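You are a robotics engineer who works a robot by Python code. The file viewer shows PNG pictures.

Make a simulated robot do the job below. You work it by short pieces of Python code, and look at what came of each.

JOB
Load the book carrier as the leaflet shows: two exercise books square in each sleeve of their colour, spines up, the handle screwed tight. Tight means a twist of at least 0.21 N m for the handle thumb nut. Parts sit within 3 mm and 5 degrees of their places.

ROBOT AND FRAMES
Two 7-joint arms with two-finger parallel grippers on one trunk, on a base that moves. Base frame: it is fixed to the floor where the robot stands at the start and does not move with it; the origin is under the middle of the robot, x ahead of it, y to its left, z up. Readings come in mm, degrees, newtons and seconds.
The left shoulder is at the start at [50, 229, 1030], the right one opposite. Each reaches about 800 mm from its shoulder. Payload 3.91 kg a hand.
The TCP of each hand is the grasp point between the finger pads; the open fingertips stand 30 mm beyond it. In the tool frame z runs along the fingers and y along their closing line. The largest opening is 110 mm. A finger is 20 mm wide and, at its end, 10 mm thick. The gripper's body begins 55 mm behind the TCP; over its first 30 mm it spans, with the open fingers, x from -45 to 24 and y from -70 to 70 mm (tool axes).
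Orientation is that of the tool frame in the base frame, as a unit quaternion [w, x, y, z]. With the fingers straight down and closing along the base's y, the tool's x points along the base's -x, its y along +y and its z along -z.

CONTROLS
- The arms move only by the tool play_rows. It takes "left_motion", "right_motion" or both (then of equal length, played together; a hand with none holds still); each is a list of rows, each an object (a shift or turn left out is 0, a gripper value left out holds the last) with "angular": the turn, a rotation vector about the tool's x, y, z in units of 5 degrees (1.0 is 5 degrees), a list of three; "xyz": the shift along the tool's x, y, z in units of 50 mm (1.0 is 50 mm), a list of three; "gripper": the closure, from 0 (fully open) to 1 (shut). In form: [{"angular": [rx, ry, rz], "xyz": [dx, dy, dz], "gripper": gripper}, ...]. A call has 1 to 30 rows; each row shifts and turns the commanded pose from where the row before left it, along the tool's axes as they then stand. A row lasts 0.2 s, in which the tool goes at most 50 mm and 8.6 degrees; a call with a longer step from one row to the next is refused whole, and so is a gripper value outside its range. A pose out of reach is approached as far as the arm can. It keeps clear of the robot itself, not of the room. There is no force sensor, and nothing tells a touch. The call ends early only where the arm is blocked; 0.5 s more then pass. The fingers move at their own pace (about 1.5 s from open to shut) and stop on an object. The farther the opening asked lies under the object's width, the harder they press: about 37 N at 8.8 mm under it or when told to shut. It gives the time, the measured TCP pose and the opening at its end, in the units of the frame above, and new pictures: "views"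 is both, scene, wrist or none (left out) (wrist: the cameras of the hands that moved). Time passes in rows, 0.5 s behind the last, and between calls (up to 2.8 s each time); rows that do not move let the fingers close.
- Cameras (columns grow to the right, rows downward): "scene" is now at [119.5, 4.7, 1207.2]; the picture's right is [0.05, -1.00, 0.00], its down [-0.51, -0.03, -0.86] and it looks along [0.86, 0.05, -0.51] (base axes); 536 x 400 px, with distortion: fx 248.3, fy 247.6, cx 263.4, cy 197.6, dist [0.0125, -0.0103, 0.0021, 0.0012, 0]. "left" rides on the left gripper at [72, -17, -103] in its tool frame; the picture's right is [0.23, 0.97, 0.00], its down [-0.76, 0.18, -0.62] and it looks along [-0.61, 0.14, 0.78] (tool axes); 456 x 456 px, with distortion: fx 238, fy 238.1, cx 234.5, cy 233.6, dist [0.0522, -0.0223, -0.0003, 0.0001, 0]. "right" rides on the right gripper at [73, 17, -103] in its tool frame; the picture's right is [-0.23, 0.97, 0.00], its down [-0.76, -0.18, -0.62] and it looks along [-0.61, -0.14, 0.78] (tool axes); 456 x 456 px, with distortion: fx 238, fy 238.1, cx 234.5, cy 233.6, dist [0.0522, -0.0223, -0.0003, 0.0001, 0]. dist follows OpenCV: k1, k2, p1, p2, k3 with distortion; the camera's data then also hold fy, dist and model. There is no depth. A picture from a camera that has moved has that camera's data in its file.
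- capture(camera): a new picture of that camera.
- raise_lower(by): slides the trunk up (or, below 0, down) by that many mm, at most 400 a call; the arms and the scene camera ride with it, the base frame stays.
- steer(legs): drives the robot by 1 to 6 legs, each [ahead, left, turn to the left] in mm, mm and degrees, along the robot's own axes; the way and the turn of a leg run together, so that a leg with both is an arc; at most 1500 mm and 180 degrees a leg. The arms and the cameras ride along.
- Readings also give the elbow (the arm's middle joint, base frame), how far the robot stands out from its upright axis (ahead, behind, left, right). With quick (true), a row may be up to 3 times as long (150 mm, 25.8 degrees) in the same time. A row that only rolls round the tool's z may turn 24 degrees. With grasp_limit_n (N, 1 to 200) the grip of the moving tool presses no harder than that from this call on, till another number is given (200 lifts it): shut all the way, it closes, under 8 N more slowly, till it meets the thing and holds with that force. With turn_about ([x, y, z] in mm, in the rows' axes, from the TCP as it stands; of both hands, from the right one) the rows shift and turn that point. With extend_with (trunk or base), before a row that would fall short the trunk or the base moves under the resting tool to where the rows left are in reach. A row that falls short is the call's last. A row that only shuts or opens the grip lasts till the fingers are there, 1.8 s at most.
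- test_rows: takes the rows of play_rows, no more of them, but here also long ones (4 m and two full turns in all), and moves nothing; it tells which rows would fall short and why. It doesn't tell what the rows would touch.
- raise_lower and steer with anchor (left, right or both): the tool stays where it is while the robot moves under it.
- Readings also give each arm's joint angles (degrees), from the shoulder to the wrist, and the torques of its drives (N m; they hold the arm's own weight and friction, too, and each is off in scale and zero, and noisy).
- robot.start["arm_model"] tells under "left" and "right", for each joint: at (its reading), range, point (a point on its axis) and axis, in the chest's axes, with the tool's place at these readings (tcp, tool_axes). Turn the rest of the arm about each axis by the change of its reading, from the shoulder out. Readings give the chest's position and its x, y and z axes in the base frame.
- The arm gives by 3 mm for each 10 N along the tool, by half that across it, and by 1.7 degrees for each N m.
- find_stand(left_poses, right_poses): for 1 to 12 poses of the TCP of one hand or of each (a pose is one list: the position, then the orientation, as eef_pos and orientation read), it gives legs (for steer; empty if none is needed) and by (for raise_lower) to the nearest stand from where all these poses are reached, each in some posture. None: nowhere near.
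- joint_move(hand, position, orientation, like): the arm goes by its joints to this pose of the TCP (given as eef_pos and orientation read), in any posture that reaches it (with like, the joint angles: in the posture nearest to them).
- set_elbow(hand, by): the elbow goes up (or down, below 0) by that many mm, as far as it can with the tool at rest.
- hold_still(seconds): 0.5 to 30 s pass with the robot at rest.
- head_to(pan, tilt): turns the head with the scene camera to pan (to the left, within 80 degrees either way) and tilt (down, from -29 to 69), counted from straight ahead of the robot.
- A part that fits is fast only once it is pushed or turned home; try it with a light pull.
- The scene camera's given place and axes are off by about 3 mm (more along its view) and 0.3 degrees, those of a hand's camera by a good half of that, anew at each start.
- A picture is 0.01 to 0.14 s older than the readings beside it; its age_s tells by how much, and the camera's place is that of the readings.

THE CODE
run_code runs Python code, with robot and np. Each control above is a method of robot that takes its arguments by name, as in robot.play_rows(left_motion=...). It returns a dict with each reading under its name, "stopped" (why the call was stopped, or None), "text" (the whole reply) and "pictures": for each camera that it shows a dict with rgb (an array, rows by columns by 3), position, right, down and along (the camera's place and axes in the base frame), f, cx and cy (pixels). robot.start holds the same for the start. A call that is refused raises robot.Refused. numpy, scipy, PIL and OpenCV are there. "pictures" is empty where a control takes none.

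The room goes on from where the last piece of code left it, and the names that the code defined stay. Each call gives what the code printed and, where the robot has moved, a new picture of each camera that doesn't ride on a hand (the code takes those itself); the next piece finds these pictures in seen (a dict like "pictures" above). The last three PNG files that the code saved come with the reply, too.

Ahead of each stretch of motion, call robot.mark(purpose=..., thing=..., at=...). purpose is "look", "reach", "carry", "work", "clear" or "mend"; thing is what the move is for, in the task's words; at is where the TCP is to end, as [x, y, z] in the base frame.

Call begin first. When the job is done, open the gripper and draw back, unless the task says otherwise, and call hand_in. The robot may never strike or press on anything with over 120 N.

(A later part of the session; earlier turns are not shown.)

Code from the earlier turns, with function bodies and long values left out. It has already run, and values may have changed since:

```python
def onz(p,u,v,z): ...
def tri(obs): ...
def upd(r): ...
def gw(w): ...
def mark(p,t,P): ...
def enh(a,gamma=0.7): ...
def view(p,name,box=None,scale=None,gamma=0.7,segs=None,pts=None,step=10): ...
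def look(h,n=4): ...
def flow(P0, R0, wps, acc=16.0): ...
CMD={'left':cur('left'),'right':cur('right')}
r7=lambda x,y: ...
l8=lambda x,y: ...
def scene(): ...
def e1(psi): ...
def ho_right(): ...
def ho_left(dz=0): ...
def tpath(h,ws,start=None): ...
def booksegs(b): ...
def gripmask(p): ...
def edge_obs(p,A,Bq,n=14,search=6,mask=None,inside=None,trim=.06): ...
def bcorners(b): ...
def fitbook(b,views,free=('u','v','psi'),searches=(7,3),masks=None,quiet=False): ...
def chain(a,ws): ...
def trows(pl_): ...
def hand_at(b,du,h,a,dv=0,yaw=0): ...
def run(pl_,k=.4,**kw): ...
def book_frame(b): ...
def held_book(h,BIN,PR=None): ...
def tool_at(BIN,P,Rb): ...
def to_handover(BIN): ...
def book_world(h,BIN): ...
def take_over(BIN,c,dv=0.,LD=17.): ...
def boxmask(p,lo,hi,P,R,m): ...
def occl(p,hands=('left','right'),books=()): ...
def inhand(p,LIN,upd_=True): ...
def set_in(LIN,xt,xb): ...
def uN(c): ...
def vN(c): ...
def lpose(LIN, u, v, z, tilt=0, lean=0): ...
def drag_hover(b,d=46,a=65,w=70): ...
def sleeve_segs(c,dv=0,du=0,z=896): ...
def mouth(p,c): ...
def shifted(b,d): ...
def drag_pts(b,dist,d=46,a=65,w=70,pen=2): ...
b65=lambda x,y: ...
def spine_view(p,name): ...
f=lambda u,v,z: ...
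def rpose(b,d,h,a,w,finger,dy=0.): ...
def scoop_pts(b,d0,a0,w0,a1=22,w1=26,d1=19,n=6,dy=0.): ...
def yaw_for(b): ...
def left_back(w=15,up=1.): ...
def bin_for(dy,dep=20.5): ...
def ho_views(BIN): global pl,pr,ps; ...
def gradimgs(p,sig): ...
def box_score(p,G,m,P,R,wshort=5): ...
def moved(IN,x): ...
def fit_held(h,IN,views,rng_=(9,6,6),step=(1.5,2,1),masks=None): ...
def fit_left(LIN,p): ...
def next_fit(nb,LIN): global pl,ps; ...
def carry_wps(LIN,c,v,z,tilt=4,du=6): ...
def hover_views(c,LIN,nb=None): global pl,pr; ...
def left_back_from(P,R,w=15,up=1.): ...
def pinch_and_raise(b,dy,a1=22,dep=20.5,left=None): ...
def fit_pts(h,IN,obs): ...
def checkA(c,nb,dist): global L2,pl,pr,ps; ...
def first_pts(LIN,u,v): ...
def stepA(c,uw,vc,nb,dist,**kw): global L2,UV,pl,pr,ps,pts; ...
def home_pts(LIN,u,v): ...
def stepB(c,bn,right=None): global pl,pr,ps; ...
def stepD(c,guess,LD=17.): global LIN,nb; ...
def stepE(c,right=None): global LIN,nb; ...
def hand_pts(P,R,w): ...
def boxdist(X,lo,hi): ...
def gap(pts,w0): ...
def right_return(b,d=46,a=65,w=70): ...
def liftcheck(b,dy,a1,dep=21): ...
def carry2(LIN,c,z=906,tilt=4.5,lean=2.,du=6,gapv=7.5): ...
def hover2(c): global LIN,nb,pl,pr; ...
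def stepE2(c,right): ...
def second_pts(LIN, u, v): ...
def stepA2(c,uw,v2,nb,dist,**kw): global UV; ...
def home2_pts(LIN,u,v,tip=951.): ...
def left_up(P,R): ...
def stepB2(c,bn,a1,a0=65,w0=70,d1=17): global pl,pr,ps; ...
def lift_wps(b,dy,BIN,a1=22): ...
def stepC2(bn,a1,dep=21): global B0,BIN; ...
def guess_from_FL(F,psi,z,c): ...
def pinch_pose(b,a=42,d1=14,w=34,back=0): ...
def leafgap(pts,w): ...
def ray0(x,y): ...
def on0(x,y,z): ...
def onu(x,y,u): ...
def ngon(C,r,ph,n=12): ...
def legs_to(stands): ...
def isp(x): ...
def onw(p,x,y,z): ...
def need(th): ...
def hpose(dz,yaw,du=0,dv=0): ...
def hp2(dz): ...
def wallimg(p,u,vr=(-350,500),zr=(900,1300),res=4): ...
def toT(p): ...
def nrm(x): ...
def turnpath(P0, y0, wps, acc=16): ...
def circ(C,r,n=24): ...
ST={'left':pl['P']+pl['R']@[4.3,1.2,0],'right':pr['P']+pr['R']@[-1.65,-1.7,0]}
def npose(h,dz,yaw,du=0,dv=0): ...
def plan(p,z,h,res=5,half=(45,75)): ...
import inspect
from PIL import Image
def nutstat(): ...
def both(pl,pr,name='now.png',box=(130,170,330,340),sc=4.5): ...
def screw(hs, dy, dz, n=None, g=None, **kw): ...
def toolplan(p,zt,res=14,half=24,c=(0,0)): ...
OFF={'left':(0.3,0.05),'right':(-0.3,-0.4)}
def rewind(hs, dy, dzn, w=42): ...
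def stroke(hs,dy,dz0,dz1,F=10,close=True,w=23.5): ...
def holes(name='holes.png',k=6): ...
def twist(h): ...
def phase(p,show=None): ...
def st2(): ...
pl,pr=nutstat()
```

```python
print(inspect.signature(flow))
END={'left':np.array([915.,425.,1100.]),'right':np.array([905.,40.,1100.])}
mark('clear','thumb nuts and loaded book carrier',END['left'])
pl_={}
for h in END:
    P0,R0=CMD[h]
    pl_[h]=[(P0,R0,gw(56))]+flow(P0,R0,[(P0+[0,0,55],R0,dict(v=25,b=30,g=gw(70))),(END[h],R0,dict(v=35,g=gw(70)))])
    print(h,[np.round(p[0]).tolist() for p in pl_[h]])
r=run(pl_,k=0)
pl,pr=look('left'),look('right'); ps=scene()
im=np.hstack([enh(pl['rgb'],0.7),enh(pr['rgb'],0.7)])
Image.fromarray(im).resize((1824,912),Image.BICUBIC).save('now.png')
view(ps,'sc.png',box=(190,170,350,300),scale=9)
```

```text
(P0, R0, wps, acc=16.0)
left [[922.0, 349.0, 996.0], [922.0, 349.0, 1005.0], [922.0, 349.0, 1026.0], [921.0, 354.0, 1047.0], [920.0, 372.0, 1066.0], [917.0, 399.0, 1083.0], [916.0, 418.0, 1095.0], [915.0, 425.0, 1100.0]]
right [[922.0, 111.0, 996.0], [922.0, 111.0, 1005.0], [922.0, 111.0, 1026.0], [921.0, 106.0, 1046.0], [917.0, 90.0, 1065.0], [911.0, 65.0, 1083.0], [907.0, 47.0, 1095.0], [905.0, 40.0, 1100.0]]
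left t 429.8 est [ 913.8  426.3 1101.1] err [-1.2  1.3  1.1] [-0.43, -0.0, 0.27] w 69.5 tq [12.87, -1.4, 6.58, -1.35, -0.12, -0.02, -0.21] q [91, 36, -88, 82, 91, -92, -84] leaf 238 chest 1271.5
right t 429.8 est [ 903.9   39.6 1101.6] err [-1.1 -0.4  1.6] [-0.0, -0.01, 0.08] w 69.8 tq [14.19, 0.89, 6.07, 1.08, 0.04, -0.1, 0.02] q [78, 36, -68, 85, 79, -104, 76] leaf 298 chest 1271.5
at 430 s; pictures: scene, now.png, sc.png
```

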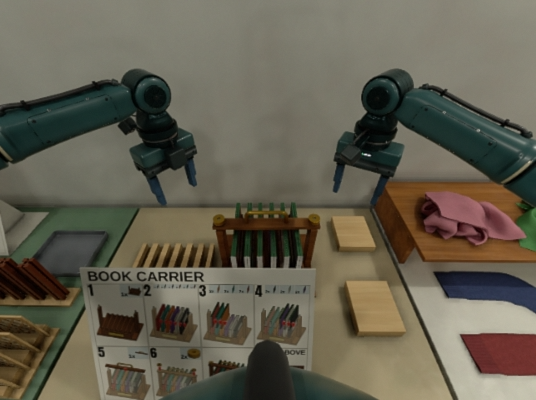

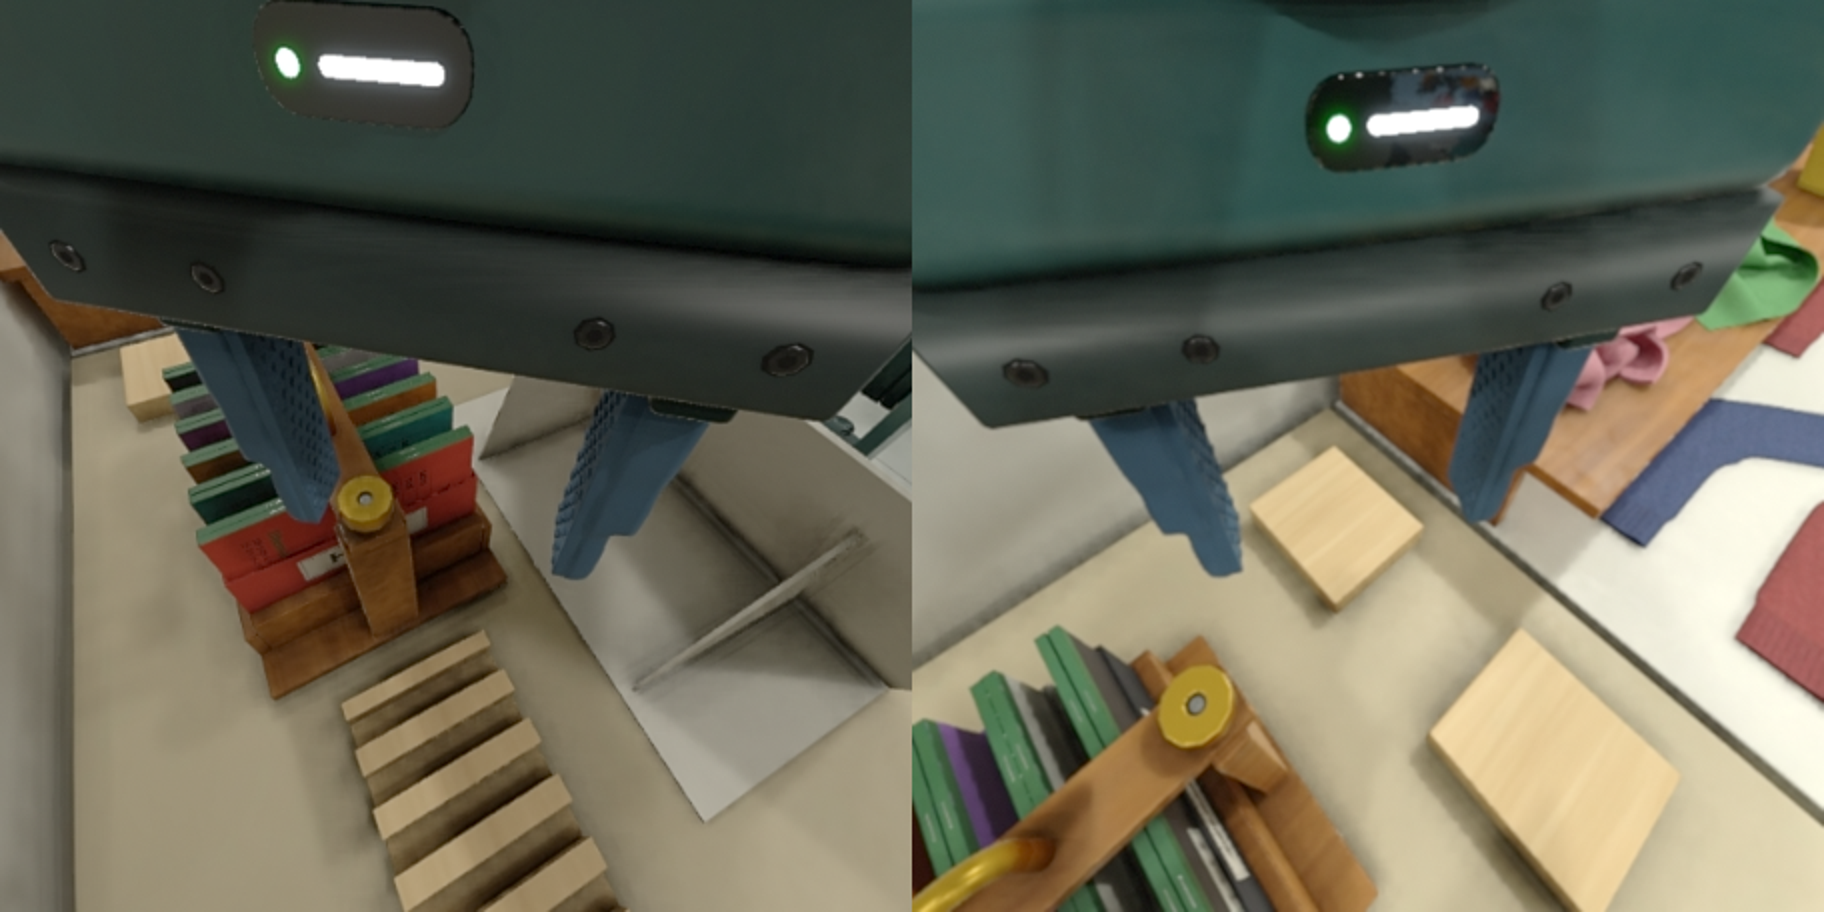

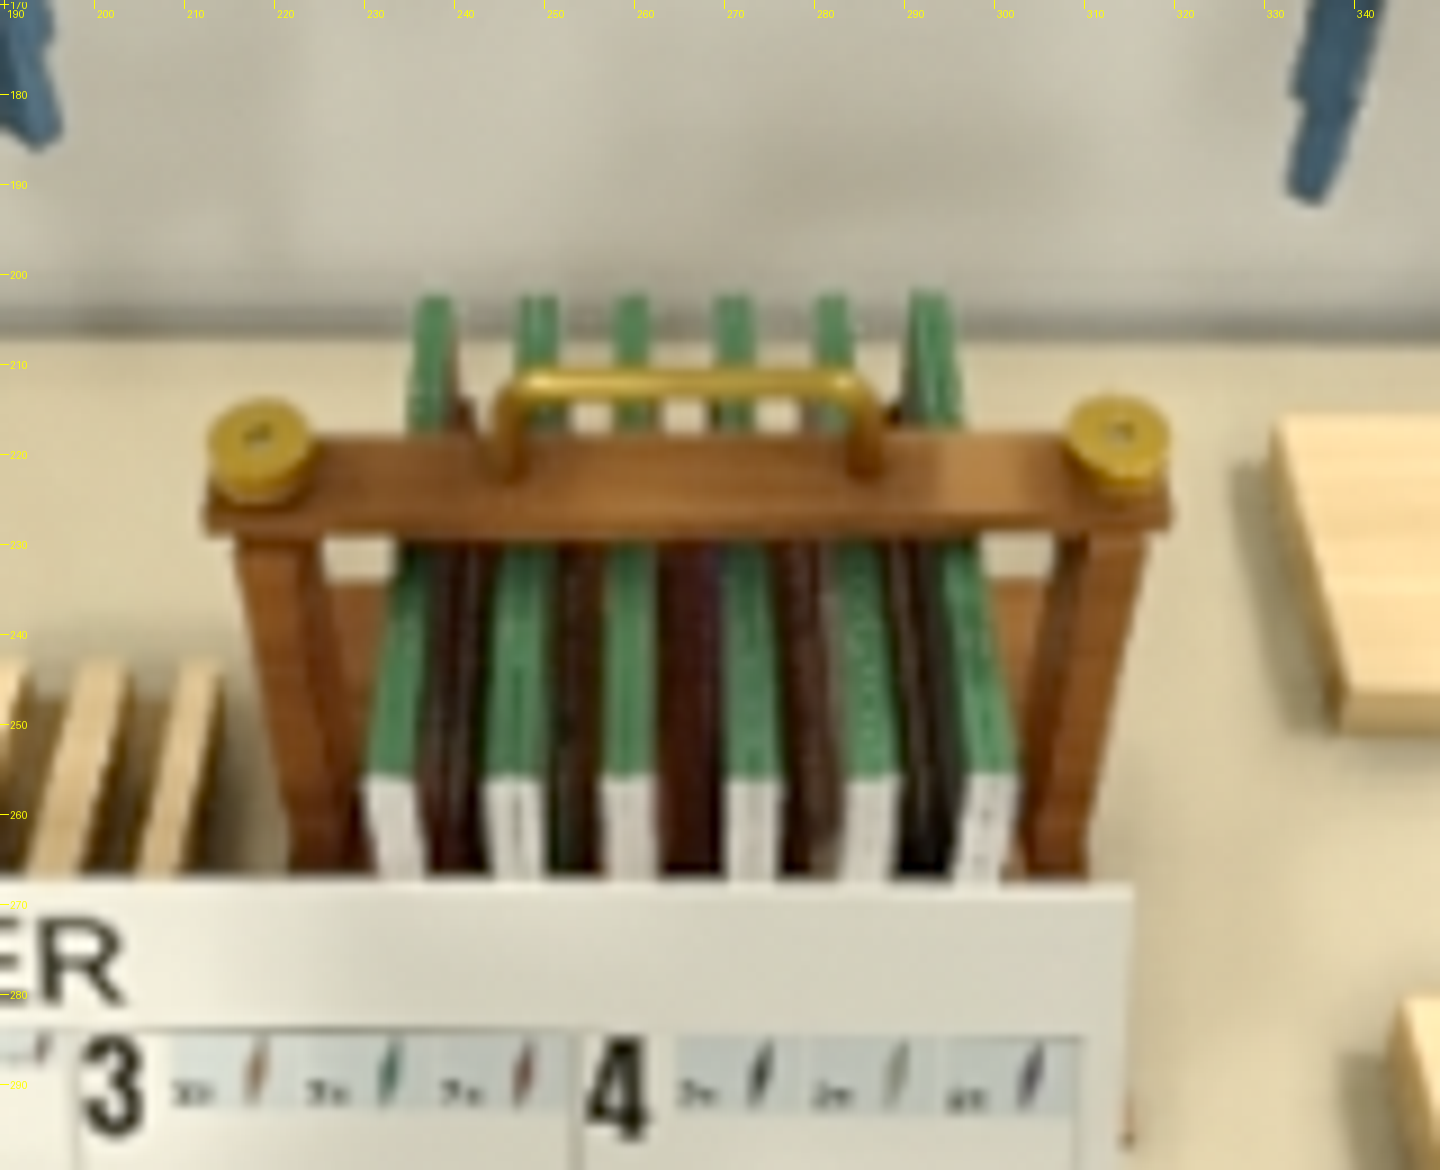

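```python
def ring(c,z,rad,n=12): 
    a=np.radians(np.arange(n+1)*360/n); X=np.stack([c[0]+rad*np.cos(a),c[1]+rad*np.sin(a),np.full(n+1,z)],1); return list(zip(X[:-1],X[1:]))
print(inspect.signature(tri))
cl=np.array(ST['left'][:2])+OFF['left']; cr=np.array(ST['right'][:2])+OFF['right']
for nm,p,xy,c in (('scene L',ps,(218.0,217.9),cl),('scene R',ps,(313.8,217.4),cr),('left cam',pl,(182.0,249.0),cl),('right cam',pr,(141.7,352.0),cr)):
    print(nm,'nut top centre if seated (z 979.7):',np.round(onz(p,*xy,979.7),1),'stud',c)
sg=ring(cl,979.7,14.4)+ring(cr,979.7,14.4)
for c in (cl,cr): pass
for z in (962.2,954.2):
    sg+=[(np.array([cl[0]-16,cl[1]+14,z]),np.array([cr[0]-16,cr[1]-14,z]))]
view(ps,'a.png',box=(200,195,330,250),scale=12,segs=sg)
view(pl,'b.png',box=(75,160,265,360),scale=6,segs=ring(cl,979.7,14.4))
```

```text
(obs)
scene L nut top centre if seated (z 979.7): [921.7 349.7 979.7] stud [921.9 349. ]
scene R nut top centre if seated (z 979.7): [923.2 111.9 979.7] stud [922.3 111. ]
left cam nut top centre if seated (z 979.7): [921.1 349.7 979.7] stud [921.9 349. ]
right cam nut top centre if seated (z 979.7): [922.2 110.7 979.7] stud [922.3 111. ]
at 430 s; pictures: a.png, b.png
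```

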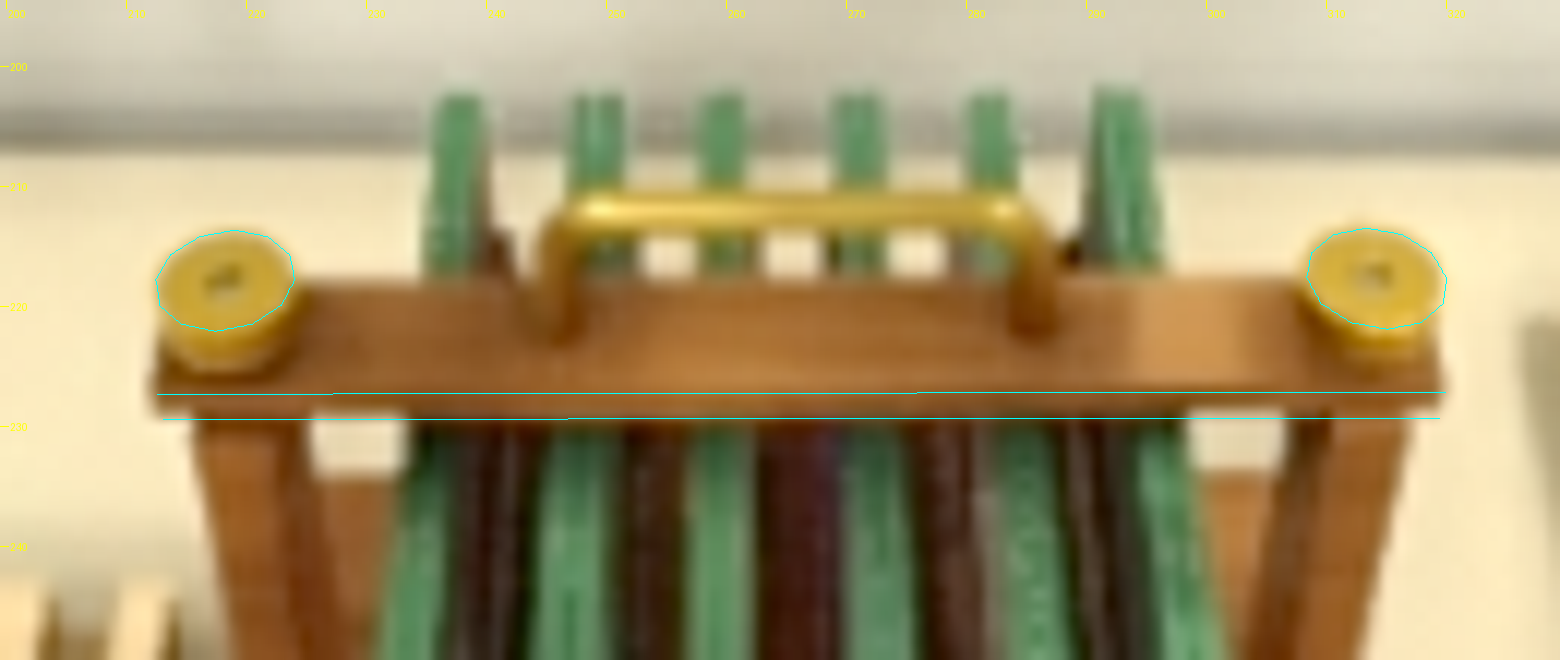

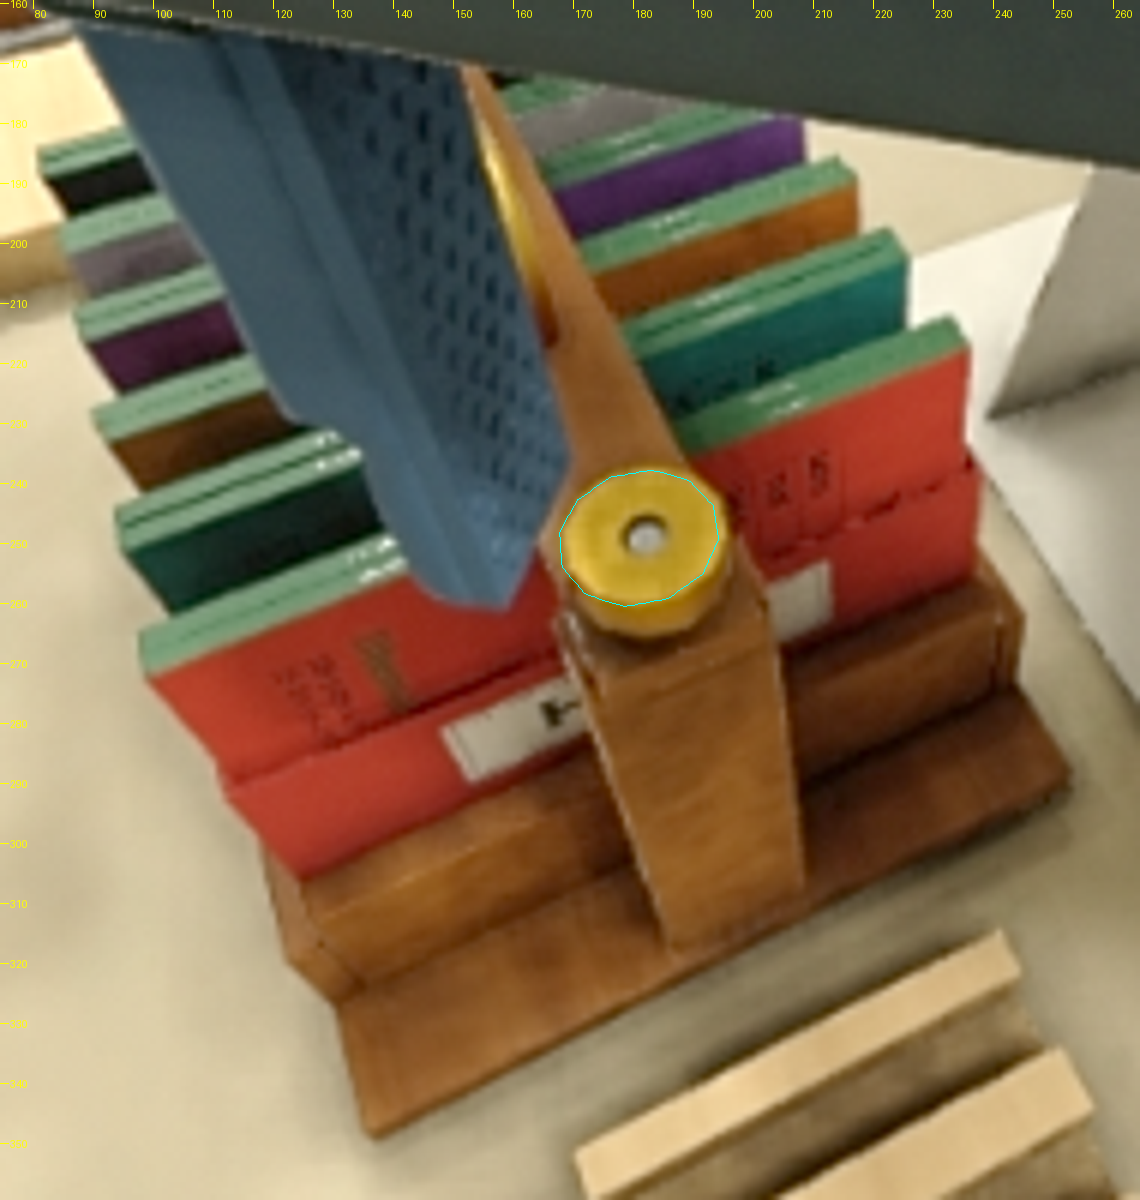

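Request:
hand_in()

```text
Handed in.
```

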